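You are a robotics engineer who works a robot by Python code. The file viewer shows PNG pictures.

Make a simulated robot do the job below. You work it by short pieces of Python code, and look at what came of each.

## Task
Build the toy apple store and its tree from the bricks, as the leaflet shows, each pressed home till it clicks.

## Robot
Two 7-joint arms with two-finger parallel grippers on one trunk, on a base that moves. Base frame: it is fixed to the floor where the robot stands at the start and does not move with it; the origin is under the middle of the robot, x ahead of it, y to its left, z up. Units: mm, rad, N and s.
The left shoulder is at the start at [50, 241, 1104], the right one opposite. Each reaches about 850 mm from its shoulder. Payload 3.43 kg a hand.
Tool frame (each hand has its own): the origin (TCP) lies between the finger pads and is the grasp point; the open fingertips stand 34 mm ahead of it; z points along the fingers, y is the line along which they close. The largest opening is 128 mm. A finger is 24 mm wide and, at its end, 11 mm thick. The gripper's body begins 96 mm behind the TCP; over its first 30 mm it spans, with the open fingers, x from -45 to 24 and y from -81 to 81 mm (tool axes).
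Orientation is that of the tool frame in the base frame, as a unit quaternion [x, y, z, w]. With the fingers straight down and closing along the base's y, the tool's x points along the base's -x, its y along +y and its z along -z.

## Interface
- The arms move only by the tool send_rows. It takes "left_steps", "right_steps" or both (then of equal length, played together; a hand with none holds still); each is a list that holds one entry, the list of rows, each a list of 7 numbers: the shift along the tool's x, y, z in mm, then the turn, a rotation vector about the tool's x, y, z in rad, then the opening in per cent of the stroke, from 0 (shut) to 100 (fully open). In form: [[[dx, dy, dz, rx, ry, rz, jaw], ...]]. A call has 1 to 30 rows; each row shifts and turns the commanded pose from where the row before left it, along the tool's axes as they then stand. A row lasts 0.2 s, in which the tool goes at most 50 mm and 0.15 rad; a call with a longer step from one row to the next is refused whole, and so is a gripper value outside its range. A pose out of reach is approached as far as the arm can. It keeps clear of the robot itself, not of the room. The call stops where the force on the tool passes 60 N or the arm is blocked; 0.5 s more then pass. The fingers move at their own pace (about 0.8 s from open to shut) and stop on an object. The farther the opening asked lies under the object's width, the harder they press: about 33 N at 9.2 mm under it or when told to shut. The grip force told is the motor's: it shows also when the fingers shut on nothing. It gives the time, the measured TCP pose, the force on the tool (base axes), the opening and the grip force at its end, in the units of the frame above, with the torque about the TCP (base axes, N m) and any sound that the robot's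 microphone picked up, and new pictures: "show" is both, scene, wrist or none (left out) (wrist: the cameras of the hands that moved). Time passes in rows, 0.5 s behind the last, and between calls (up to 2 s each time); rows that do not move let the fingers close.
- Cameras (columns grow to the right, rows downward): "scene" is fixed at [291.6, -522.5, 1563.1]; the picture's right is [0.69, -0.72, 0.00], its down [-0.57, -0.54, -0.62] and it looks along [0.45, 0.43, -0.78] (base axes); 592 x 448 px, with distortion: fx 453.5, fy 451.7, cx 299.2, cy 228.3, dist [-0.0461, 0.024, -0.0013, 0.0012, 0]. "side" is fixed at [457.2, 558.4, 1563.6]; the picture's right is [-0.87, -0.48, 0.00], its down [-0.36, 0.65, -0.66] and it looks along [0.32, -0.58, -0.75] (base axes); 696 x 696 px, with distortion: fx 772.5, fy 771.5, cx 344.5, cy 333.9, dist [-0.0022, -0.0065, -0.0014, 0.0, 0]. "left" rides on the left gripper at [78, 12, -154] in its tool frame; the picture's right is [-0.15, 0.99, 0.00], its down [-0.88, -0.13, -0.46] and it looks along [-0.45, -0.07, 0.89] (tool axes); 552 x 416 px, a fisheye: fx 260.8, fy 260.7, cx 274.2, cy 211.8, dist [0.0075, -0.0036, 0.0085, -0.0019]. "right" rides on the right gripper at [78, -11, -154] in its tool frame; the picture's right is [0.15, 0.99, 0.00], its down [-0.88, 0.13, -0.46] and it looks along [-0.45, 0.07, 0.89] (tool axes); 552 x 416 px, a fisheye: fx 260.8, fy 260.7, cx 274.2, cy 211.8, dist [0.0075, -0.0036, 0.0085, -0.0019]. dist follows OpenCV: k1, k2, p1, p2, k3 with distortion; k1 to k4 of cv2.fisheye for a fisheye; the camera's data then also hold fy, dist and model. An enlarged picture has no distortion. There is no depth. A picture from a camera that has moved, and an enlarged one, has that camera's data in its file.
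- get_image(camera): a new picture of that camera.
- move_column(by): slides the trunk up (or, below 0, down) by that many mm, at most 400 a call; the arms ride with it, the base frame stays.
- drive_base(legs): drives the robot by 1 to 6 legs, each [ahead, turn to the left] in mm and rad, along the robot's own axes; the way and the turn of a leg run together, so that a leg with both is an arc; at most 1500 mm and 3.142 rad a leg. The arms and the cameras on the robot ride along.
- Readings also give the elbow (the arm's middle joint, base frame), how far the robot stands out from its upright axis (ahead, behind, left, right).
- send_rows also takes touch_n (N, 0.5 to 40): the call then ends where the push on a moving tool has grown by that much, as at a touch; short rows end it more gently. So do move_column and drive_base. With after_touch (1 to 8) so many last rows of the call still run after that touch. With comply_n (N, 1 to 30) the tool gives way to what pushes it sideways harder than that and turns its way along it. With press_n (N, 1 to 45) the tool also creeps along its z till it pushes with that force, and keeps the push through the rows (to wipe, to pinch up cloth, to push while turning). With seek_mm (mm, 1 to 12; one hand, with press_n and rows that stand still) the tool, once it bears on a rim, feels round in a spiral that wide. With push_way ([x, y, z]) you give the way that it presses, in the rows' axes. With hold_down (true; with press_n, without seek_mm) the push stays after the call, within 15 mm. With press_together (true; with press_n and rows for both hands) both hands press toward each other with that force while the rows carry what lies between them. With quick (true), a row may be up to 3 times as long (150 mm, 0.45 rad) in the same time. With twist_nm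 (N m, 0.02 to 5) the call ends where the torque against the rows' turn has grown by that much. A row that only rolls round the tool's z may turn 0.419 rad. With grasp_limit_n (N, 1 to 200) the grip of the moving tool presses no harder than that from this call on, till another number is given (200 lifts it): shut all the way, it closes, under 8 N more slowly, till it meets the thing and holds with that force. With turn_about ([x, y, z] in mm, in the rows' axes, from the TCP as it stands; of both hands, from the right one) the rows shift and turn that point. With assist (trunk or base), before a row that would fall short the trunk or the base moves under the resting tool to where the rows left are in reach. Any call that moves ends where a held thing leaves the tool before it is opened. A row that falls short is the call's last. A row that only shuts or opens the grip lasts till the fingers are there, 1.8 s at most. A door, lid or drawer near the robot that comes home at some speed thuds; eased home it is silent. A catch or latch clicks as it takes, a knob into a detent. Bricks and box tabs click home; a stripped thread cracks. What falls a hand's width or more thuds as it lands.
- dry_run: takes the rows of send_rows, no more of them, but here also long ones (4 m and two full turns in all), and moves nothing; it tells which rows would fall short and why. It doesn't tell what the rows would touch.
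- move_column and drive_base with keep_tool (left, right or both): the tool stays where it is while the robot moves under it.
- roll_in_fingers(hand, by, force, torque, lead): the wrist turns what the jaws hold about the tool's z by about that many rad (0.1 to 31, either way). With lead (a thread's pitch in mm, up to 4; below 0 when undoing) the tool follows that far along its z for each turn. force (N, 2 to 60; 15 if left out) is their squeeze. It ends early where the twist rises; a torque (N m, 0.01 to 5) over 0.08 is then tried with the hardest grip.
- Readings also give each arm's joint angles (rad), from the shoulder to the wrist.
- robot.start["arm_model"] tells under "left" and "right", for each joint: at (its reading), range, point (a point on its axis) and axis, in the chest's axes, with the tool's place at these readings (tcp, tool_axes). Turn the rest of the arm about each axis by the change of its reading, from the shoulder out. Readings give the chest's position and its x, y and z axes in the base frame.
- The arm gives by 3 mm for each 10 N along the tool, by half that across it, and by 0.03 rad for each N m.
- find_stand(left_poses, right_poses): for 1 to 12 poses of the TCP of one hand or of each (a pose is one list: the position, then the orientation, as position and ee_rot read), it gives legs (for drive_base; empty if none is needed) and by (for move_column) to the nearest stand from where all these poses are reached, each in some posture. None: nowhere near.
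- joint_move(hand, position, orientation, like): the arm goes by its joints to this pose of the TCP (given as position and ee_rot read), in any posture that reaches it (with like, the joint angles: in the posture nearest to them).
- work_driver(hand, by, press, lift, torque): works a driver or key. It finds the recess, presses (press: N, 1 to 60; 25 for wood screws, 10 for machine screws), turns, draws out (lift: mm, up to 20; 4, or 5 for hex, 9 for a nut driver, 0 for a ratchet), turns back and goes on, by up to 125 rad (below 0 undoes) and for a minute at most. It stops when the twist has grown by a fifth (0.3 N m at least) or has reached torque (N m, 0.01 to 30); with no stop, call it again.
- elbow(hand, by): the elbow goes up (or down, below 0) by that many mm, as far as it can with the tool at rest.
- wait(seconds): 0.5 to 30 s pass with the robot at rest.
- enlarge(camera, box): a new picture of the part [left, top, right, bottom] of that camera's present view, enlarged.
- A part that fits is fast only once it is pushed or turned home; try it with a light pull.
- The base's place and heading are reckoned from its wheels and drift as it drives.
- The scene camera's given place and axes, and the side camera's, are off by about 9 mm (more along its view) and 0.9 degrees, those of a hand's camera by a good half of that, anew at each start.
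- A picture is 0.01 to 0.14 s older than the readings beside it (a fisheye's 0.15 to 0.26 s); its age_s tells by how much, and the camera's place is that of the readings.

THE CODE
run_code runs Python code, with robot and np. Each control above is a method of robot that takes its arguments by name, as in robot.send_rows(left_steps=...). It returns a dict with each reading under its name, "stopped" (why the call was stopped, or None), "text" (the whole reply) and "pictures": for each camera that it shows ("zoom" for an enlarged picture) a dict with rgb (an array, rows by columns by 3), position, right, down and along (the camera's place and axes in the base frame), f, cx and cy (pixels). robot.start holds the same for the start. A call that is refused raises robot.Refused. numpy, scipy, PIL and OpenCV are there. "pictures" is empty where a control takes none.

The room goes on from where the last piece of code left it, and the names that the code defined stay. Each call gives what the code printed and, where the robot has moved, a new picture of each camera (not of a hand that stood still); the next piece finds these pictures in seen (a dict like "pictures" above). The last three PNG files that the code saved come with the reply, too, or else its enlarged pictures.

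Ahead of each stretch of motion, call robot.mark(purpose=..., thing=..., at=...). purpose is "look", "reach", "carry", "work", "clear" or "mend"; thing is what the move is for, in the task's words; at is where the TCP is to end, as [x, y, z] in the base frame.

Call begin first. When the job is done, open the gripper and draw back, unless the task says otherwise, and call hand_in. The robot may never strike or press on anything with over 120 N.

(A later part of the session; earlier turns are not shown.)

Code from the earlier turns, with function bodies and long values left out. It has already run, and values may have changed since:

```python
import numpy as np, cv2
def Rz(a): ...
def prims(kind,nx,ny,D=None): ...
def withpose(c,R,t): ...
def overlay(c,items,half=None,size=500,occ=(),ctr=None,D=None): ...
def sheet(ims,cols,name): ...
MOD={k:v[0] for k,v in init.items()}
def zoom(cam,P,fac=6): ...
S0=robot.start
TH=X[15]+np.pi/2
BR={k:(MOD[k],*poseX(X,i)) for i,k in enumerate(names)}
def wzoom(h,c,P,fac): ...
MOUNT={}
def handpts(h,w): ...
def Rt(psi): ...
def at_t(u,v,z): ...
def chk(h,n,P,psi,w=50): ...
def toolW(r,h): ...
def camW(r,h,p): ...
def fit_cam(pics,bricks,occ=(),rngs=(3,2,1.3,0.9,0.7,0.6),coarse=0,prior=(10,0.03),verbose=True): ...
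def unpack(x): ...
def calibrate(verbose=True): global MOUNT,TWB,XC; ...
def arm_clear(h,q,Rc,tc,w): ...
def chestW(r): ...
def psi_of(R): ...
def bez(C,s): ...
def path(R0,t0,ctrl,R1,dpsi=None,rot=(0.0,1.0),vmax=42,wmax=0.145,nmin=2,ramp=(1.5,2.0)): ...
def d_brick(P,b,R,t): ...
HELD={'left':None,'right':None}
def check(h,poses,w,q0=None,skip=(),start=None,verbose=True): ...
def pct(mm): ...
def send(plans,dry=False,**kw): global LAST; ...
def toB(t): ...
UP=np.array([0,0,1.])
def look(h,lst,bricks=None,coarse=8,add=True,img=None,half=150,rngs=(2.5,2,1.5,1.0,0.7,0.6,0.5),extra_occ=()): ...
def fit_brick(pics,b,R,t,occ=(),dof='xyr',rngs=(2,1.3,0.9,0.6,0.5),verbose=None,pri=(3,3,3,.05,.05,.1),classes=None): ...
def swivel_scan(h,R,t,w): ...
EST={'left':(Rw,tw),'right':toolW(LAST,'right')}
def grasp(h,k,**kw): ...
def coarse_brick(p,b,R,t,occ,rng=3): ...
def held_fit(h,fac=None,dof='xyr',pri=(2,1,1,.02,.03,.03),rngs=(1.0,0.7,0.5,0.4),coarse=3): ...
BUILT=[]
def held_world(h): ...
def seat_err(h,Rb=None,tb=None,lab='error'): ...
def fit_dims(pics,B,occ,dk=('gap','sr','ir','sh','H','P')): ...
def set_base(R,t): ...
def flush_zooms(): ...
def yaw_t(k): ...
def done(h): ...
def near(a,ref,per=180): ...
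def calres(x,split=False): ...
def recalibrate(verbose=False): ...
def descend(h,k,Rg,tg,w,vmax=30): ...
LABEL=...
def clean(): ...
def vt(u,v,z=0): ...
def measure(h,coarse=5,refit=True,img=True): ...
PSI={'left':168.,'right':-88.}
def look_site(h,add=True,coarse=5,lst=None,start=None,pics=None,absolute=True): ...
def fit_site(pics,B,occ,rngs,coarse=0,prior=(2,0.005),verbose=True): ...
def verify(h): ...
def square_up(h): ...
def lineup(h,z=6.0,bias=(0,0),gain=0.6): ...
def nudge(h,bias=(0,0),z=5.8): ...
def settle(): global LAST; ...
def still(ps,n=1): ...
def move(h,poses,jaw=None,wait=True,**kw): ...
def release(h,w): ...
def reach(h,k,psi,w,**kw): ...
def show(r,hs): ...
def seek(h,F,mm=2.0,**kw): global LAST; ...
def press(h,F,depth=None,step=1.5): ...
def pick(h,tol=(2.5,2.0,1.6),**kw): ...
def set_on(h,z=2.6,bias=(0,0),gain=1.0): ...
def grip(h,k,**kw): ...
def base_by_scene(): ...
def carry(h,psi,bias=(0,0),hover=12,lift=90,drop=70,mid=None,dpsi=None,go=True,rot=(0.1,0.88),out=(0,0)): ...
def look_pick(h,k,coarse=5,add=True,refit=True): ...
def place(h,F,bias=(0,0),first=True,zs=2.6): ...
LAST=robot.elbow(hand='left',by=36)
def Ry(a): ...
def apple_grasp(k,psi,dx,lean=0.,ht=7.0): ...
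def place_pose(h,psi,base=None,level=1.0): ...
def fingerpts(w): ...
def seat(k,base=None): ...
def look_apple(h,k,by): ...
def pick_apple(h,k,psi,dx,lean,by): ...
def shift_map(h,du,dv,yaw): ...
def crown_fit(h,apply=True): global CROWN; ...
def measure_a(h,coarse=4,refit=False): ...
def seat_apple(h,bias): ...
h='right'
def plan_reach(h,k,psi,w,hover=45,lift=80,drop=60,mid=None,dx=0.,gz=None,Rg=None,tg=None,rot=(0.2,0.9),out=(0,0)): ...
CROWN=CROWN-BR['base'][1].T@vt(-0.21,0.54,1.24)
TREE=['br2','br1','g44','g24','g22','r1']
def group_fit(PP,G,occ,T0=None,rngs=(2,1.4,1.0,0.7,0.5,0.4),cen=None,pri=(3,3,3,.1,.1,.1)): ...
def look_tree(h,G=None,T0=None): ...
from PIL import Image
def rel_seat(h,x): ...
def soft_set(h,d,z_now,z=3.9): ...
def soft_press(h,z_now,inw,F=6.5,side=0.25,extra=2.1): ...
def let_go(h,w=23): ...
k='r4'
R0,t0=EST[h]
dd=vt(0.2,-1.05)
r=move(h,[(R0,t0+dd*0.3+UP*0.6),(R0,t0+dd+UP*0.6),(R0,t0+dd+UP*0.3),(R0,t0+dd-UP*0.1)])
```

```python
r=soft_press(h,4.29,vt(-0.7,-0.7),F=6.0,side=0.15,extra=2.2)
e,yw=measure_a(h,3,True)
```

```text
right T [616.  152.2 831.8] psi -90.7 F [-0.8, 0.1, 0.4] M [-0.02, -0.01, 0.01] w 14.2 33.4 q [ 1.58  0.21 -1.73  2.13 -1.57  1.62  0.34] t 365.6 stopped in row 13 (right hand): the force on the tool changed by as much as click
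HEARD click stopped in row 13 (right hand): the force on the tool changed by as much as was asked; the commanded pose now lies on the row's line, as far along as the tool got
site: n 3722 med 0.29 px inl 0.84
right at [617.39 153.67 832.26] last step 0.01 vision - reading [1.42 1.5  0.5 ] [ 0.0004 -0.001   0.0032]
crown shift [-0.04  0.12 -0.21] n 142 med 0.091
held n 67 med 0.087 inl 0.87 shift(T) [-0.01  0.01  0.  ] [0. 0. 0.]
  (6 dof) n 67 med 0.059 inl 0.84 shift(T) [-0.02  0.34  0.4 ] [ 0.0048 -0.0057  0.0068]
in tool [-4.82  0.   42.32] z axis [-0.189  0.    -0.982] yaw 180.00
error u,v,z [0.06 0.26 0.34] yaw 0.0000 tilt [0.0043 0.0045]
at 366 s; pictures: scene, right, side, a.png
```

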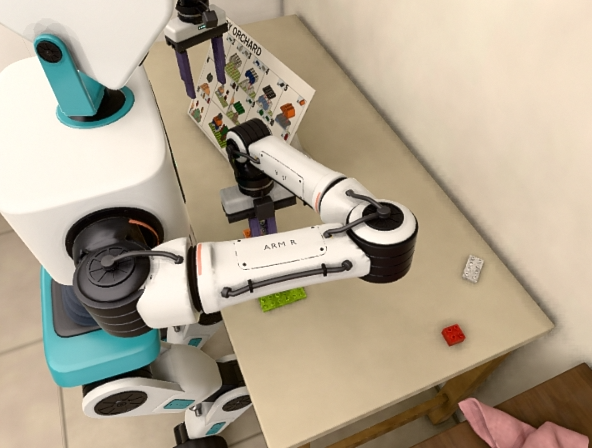

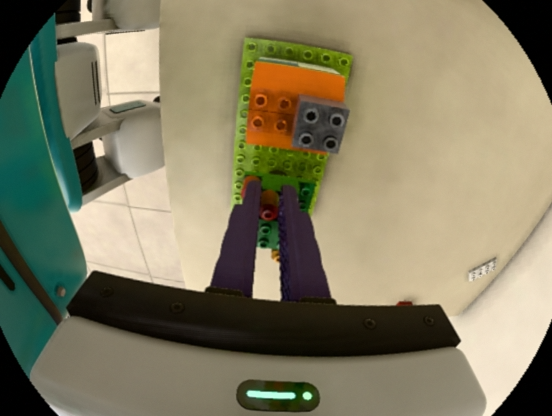

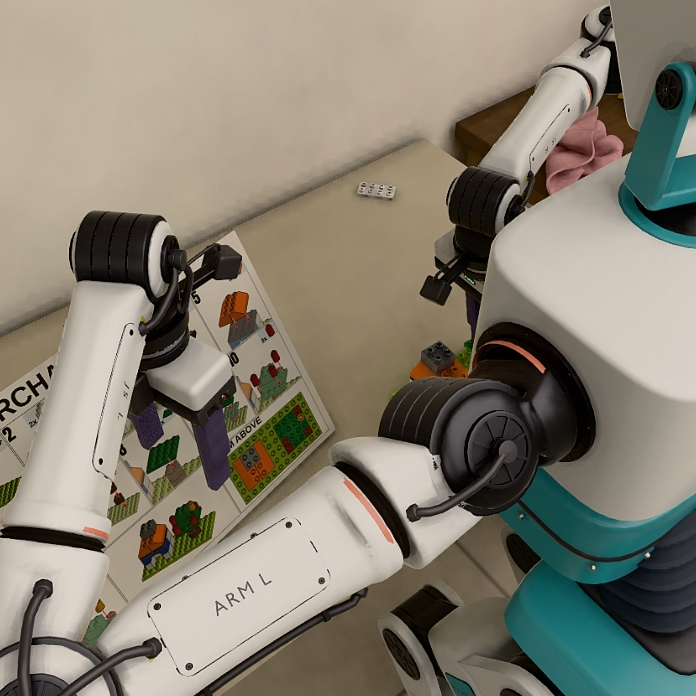

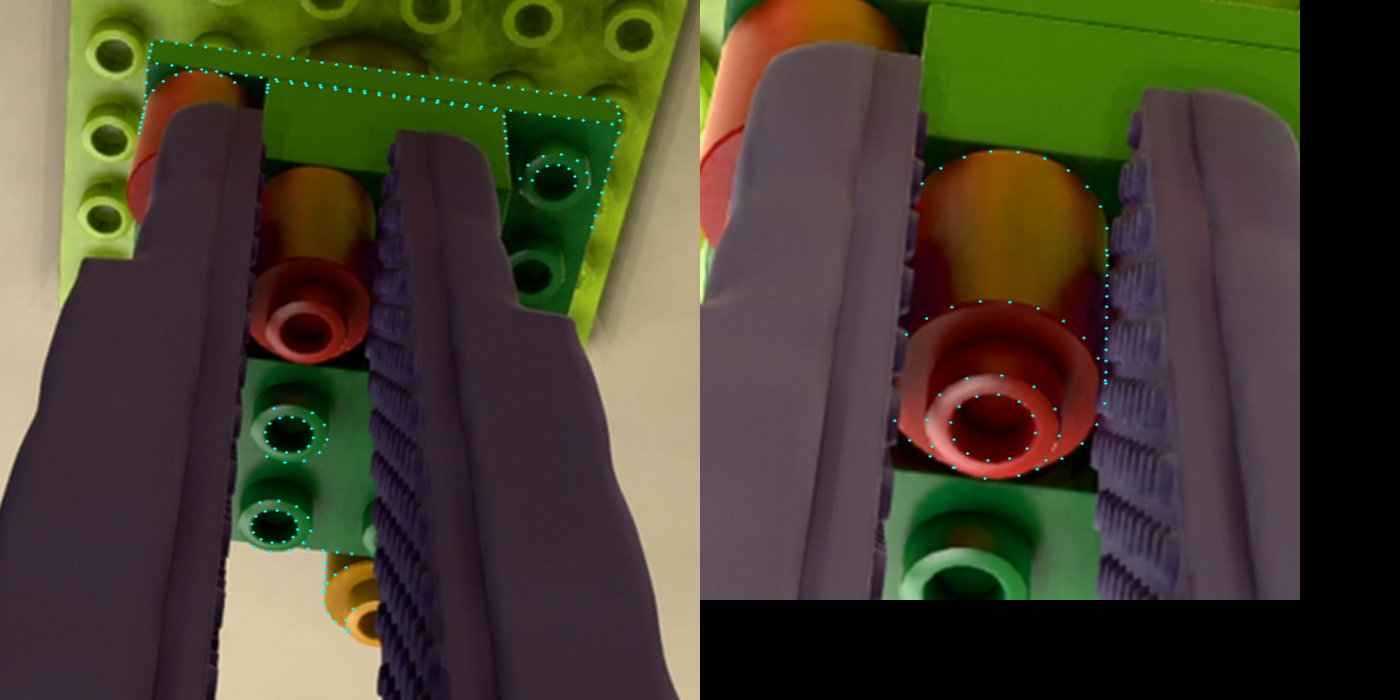

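```python
r=let_go(h); print(r.get('heard'))
R0,t0=EST[h]; te=at_t(660,-90,920); o=vt(0,7)
ps=path(R0,t0,[t0+UP*45+o*0.8,t0+UP*75+o,t0+UP*100+o,at_t(650,60,935),te],Rt(-165),dpsi=-75,rot=(0.25,0.95),ramp=(3,2.5))
jw=[23 if i<5 else 90 for i in range(len(ps))]
c=check(h,ps,jw,start=EST[h]); print([(Rz(TH).T@p[1]).round(0).tolist() for p in ps])
assert send({h:(ps,[pct(j) for j in jw],EST[h])},dry=True) and c['fing']>1.5 and c['arm']>20 and c['hand']>20
robot.mark(purpose='clear',thing='toy apple store and its tree',at=toB(te))
r=move(h,ps,[pct(j) for j in jw]); PSI[h]=-165; print(r.get('heard'))
```

```text
right T [617.6 151.8 833.3] psi -90.7 F [0.5, -1.0, -0.3] M [0.03, 0.02, 0.0] w 22.9 0.1 q [ 1.58  0.22 -1.73  2.13 -1.57  1.62  0.34] t 366.3  
None
right rows 15 ik err 0.0 leaflet: hand 166 arm 219 fingers (3.1, 'g22', 0) held (999, '') end q [ 1.74  1.3  -1.55  2.32 -1.42  1.67  0.75] elbow z 1122
[[617.0, 155.0, 839.0], [617.0, 157.0, 860.0], [618.0, 156.0, 886.0], [620.0, 152.0, 898.0], [622.0, 144.0, 907.0], [624.0, 134.0, 914.0], [628.0, 120.0, 920.0], [632.0, 102.0, 924.0], [637.0, 80.0, 926.0], [642.0, 52.0, 928.0], [648.0, 18.0, 927.0], [653.0, -19.0, 926.0], [657.0, -57.0, 923.0], [659.0, -82.0, 921.0], [660.0, -90.0, 920.0]]
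dry: every row is in reach
right T [658.4 -93.8 919.2] psi -165.0 F [-0.8, 0.2, 0.6] M [-0.02, 0.02, 0.03] w 90.3 0.0 q [ 1.72  1.32 -1.53  2.33 -1.41  1.68  0.74] t 369.8  
None
at 370 s; pictures: scene, right, side
```

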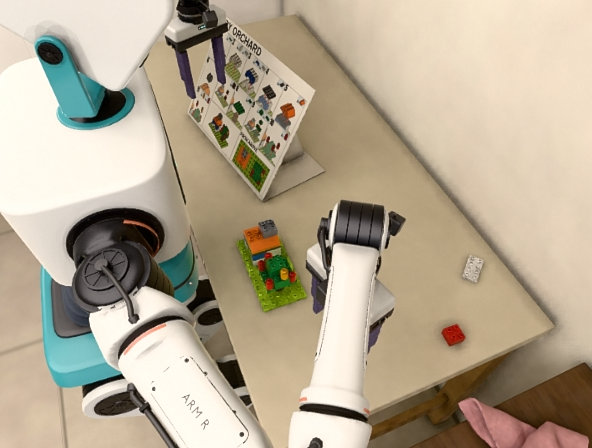

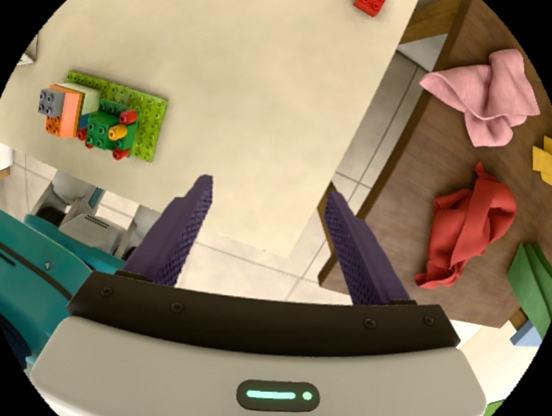

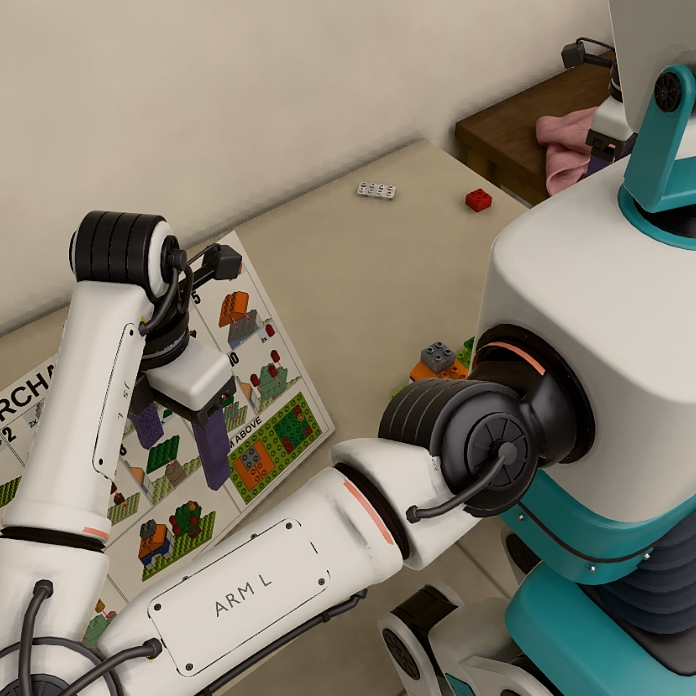

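```python
tb=BR['base'][2]
z1=zoom('scene',tb+UP*45,6); clean()
R,t=toolW(LAST,h); Rc,tc=R@MOUNT[h][0],R@MOUNT[h][1]+t; c=withpose(S0['pictures'][h],Rc,tc)
z2=wzoom(h,c,tb+UP*45,4.0); z3=wzoom(h,c,BR['g44'][2]+UP*10,6); clean()
zl=robot.enlarge(camera='side',box=[210,370,345,505])['pictures']['zoom']
zl2=robot.enlarge(camera='side',box=[120,490,230,600])['pictures']['zoom']
zl3=robot.enlarge(camera='side',box=[200,300,310,410])['pictures']['zoom']; clean()
def I(p,s=640): return Image.fromarray(p['rgb']).resize((s,s),Image.LANCZOS)
S_=Image.new('RGB',(1920,1280))
for i,p_ in enumerate([z1,z2,z3,zl,zl2,zl3]): S_.paste(I(p_),((i%3)*640,(i//3)*640))
S_.save('b.png')
EST[h]=toolW(LAST,h)
PP,occ=look_site(h,add=False,absolute=False,coarse=6,lst=[(tb+UP*40,3.5),(tb+BR['base'][1]@[-48,0,40],5),(tb+BR['base'][1]@[48,0,40],5)])
x,P,PP=look_tree(h,T0=np.zeros(6)); print('CROWN',CROWN.round(2),len(BUILT),BUILT)
```

```text
site: n 6098 med 0.44 px inl 0.72
right at [658.44 -92.8  917.34] last step 0.00 vision - reading [ 0.07  0.79 -2.01] [ 0.006  -0.     -0.0027]
site: n 3918 med 0.46 px inl 0.71
right at [658.95 -92.53 918.33] vision - reading [ 0.59  1.06 -1.02] [ 0.0031  0.0013 -0.0015]
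group shift [-0.47  1.45 -1.65] rot [ 0.0032 -0.0044 -0.0061] n 755 med 0.308
CROWN [0.13 0.17 0.11] 20 ['w12b', 'w24b', 'w12a', 'w24a', 'arch', 'bk1', 'bk2', 'or2', 'or1', 'grey', 'br2', 'br1', 'g44', 'g24', 'g22', 'r1', 'r2', 'r3', 'yel', 'r4']
at 370 s; pictures: b.png, a.png
```

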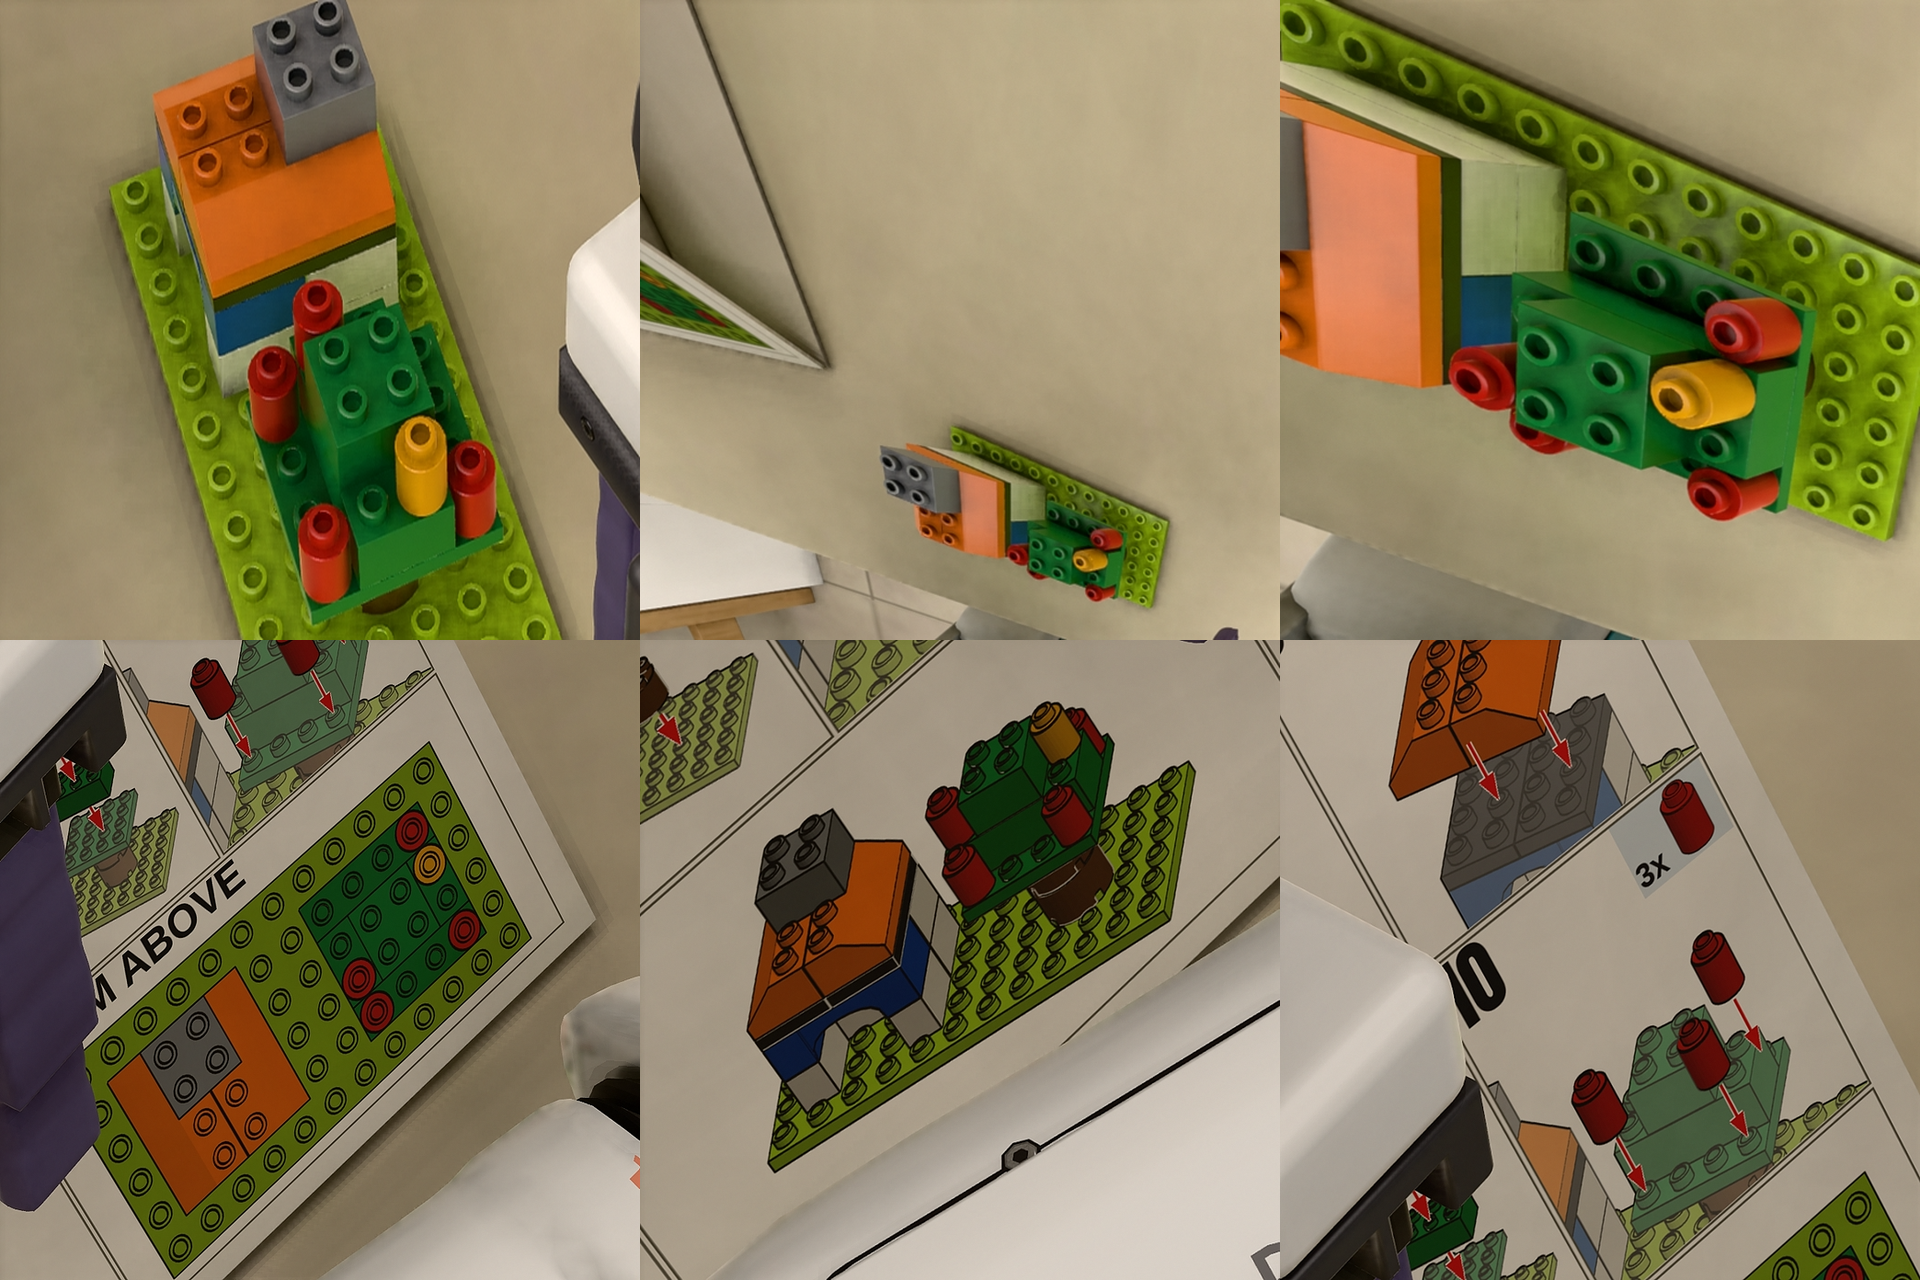

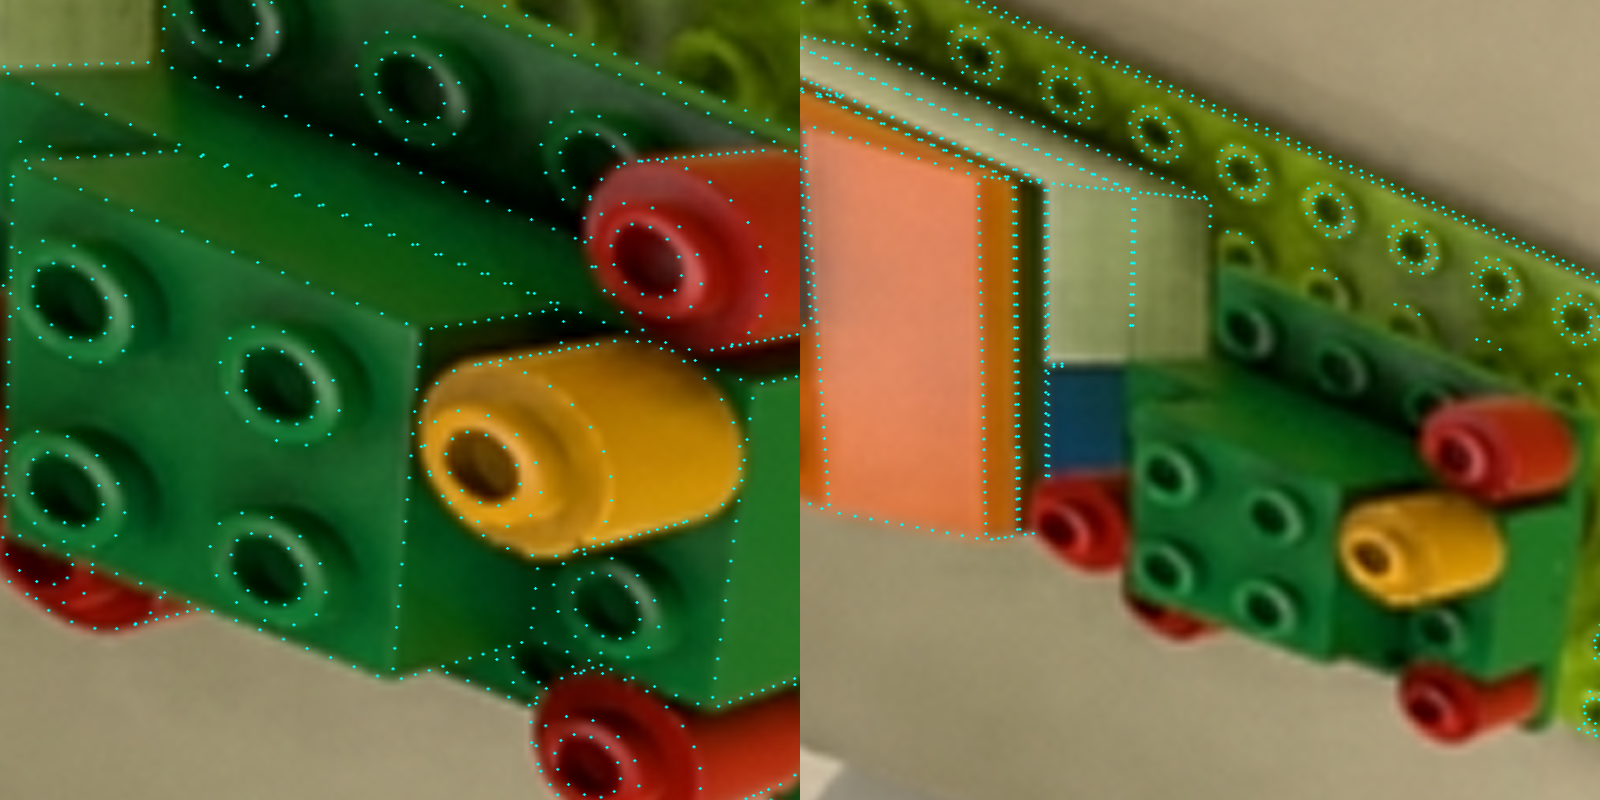

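```python
R,t=EST[h]; Rc,tc=R@MOUNT[h][0],R@MOUNT[h][1]+t; c=withpose(S0['pictures'][h],Rc,tc); Rb,tb=BR['base'][1:]
PP=[withpose(wzoom(h,c,P_,6),Rc,tc) for P_ in (tb+Rb@[0,0,35],tb+Rb@[-45,0,55],tb+Rb@[55,0,40])]; clean()
G={k_:BR[k_] for k_ in ['base']+BUILT if k_ not in TREE}
for it,rngs in enumerate([(1.6,1.2,1.0),(1.0,1.0),(1.0,0.8),(0.8,0.6),(0.6,0.5),(0.6,0.5)]):
    Rc,tc,_=fit_site(PP,G,[],rngs,0,prior=(3,0.01),verbose=it==5); PP=[withpose(p_,Rc,tc) for p_ in PP]
for k_ in ['or2','grey','g44','g24','g22','r1','r2','r3','yel','r4']:
    oc=[(prims(*MOD[j]),*BR[j][1:]) for j in BUILT if j!=k_]
    try:
        R3,t3=fit_brick(PP,MOD[k_],*BR[k_][1:],oc,dof='z',rngs=(1.2,0.8,0.6)); print(k_,'height error %.2f'%(t3[2]-BR[k_][2][2]))
    except Exception as ex: print(k_,'hidden',ex)
allocc=[(prims(*MOD[j]),*BR[j][1:]) for j in BUILT]
sheet([overlay(PP[2],[BR[j] for j in ['base']+BUILT],half=75,size=1100,occ=allocc,ctr=BR['g44'][2])],1,'a.png')
print(LAST['left_grip_width'],LAST['right_grip_width'])
```

```text
site: n 3078 med 0.35 px inl 0.73
or2 height error 0.06
grey height error -0.30
g44 height error 0.35
g24 height error 0.42
g22 height error 0.51
r1 height error 0.55
r2 height error 0.18
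r3 height error 0.35
yel height error 0.58
r4 height error 0.07
74.9 90.3
at 370 s; pictures: a.png
```

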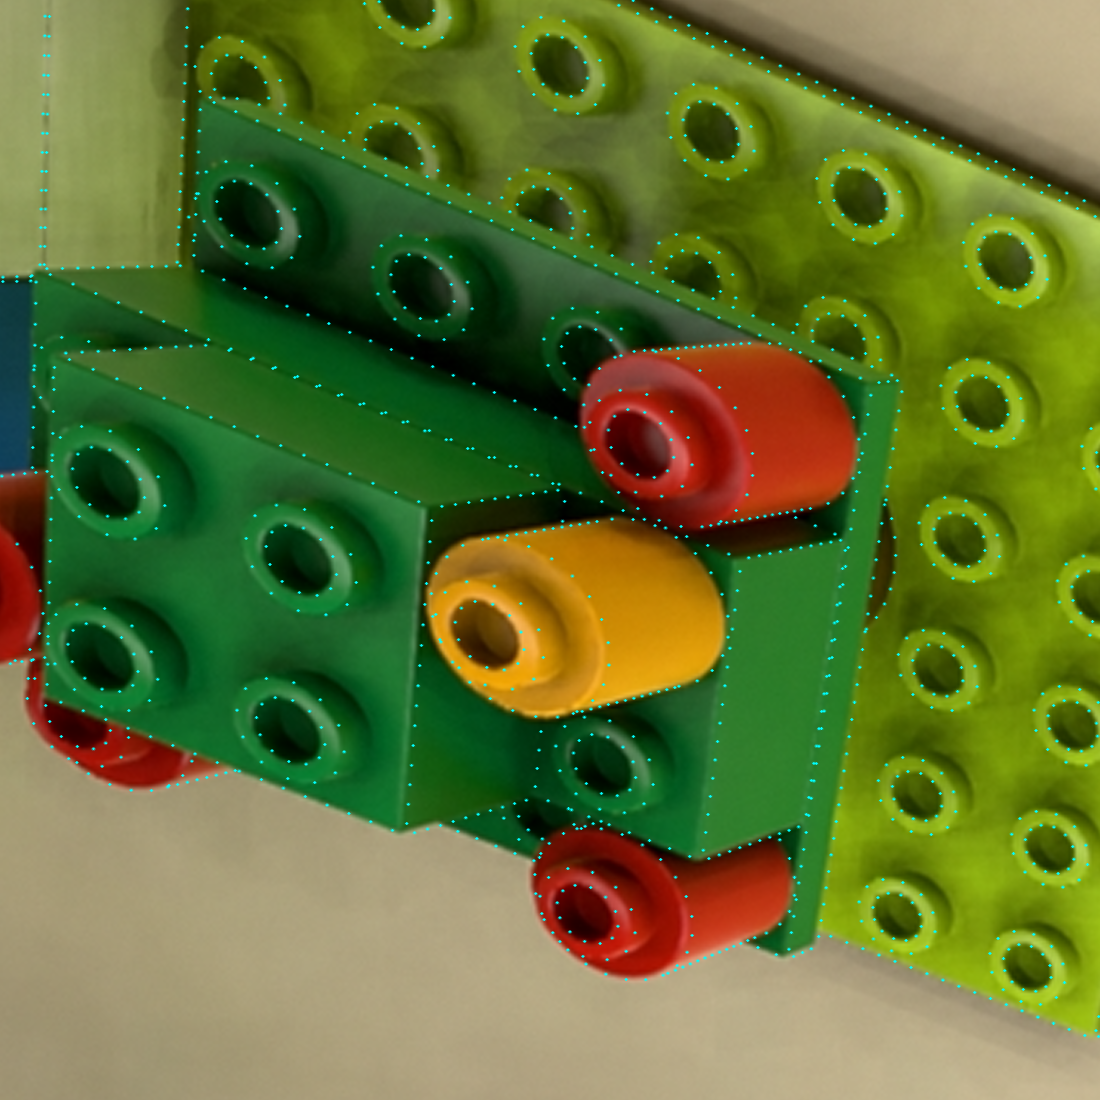

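Request:
hand_in()

```text
Handed in.
```

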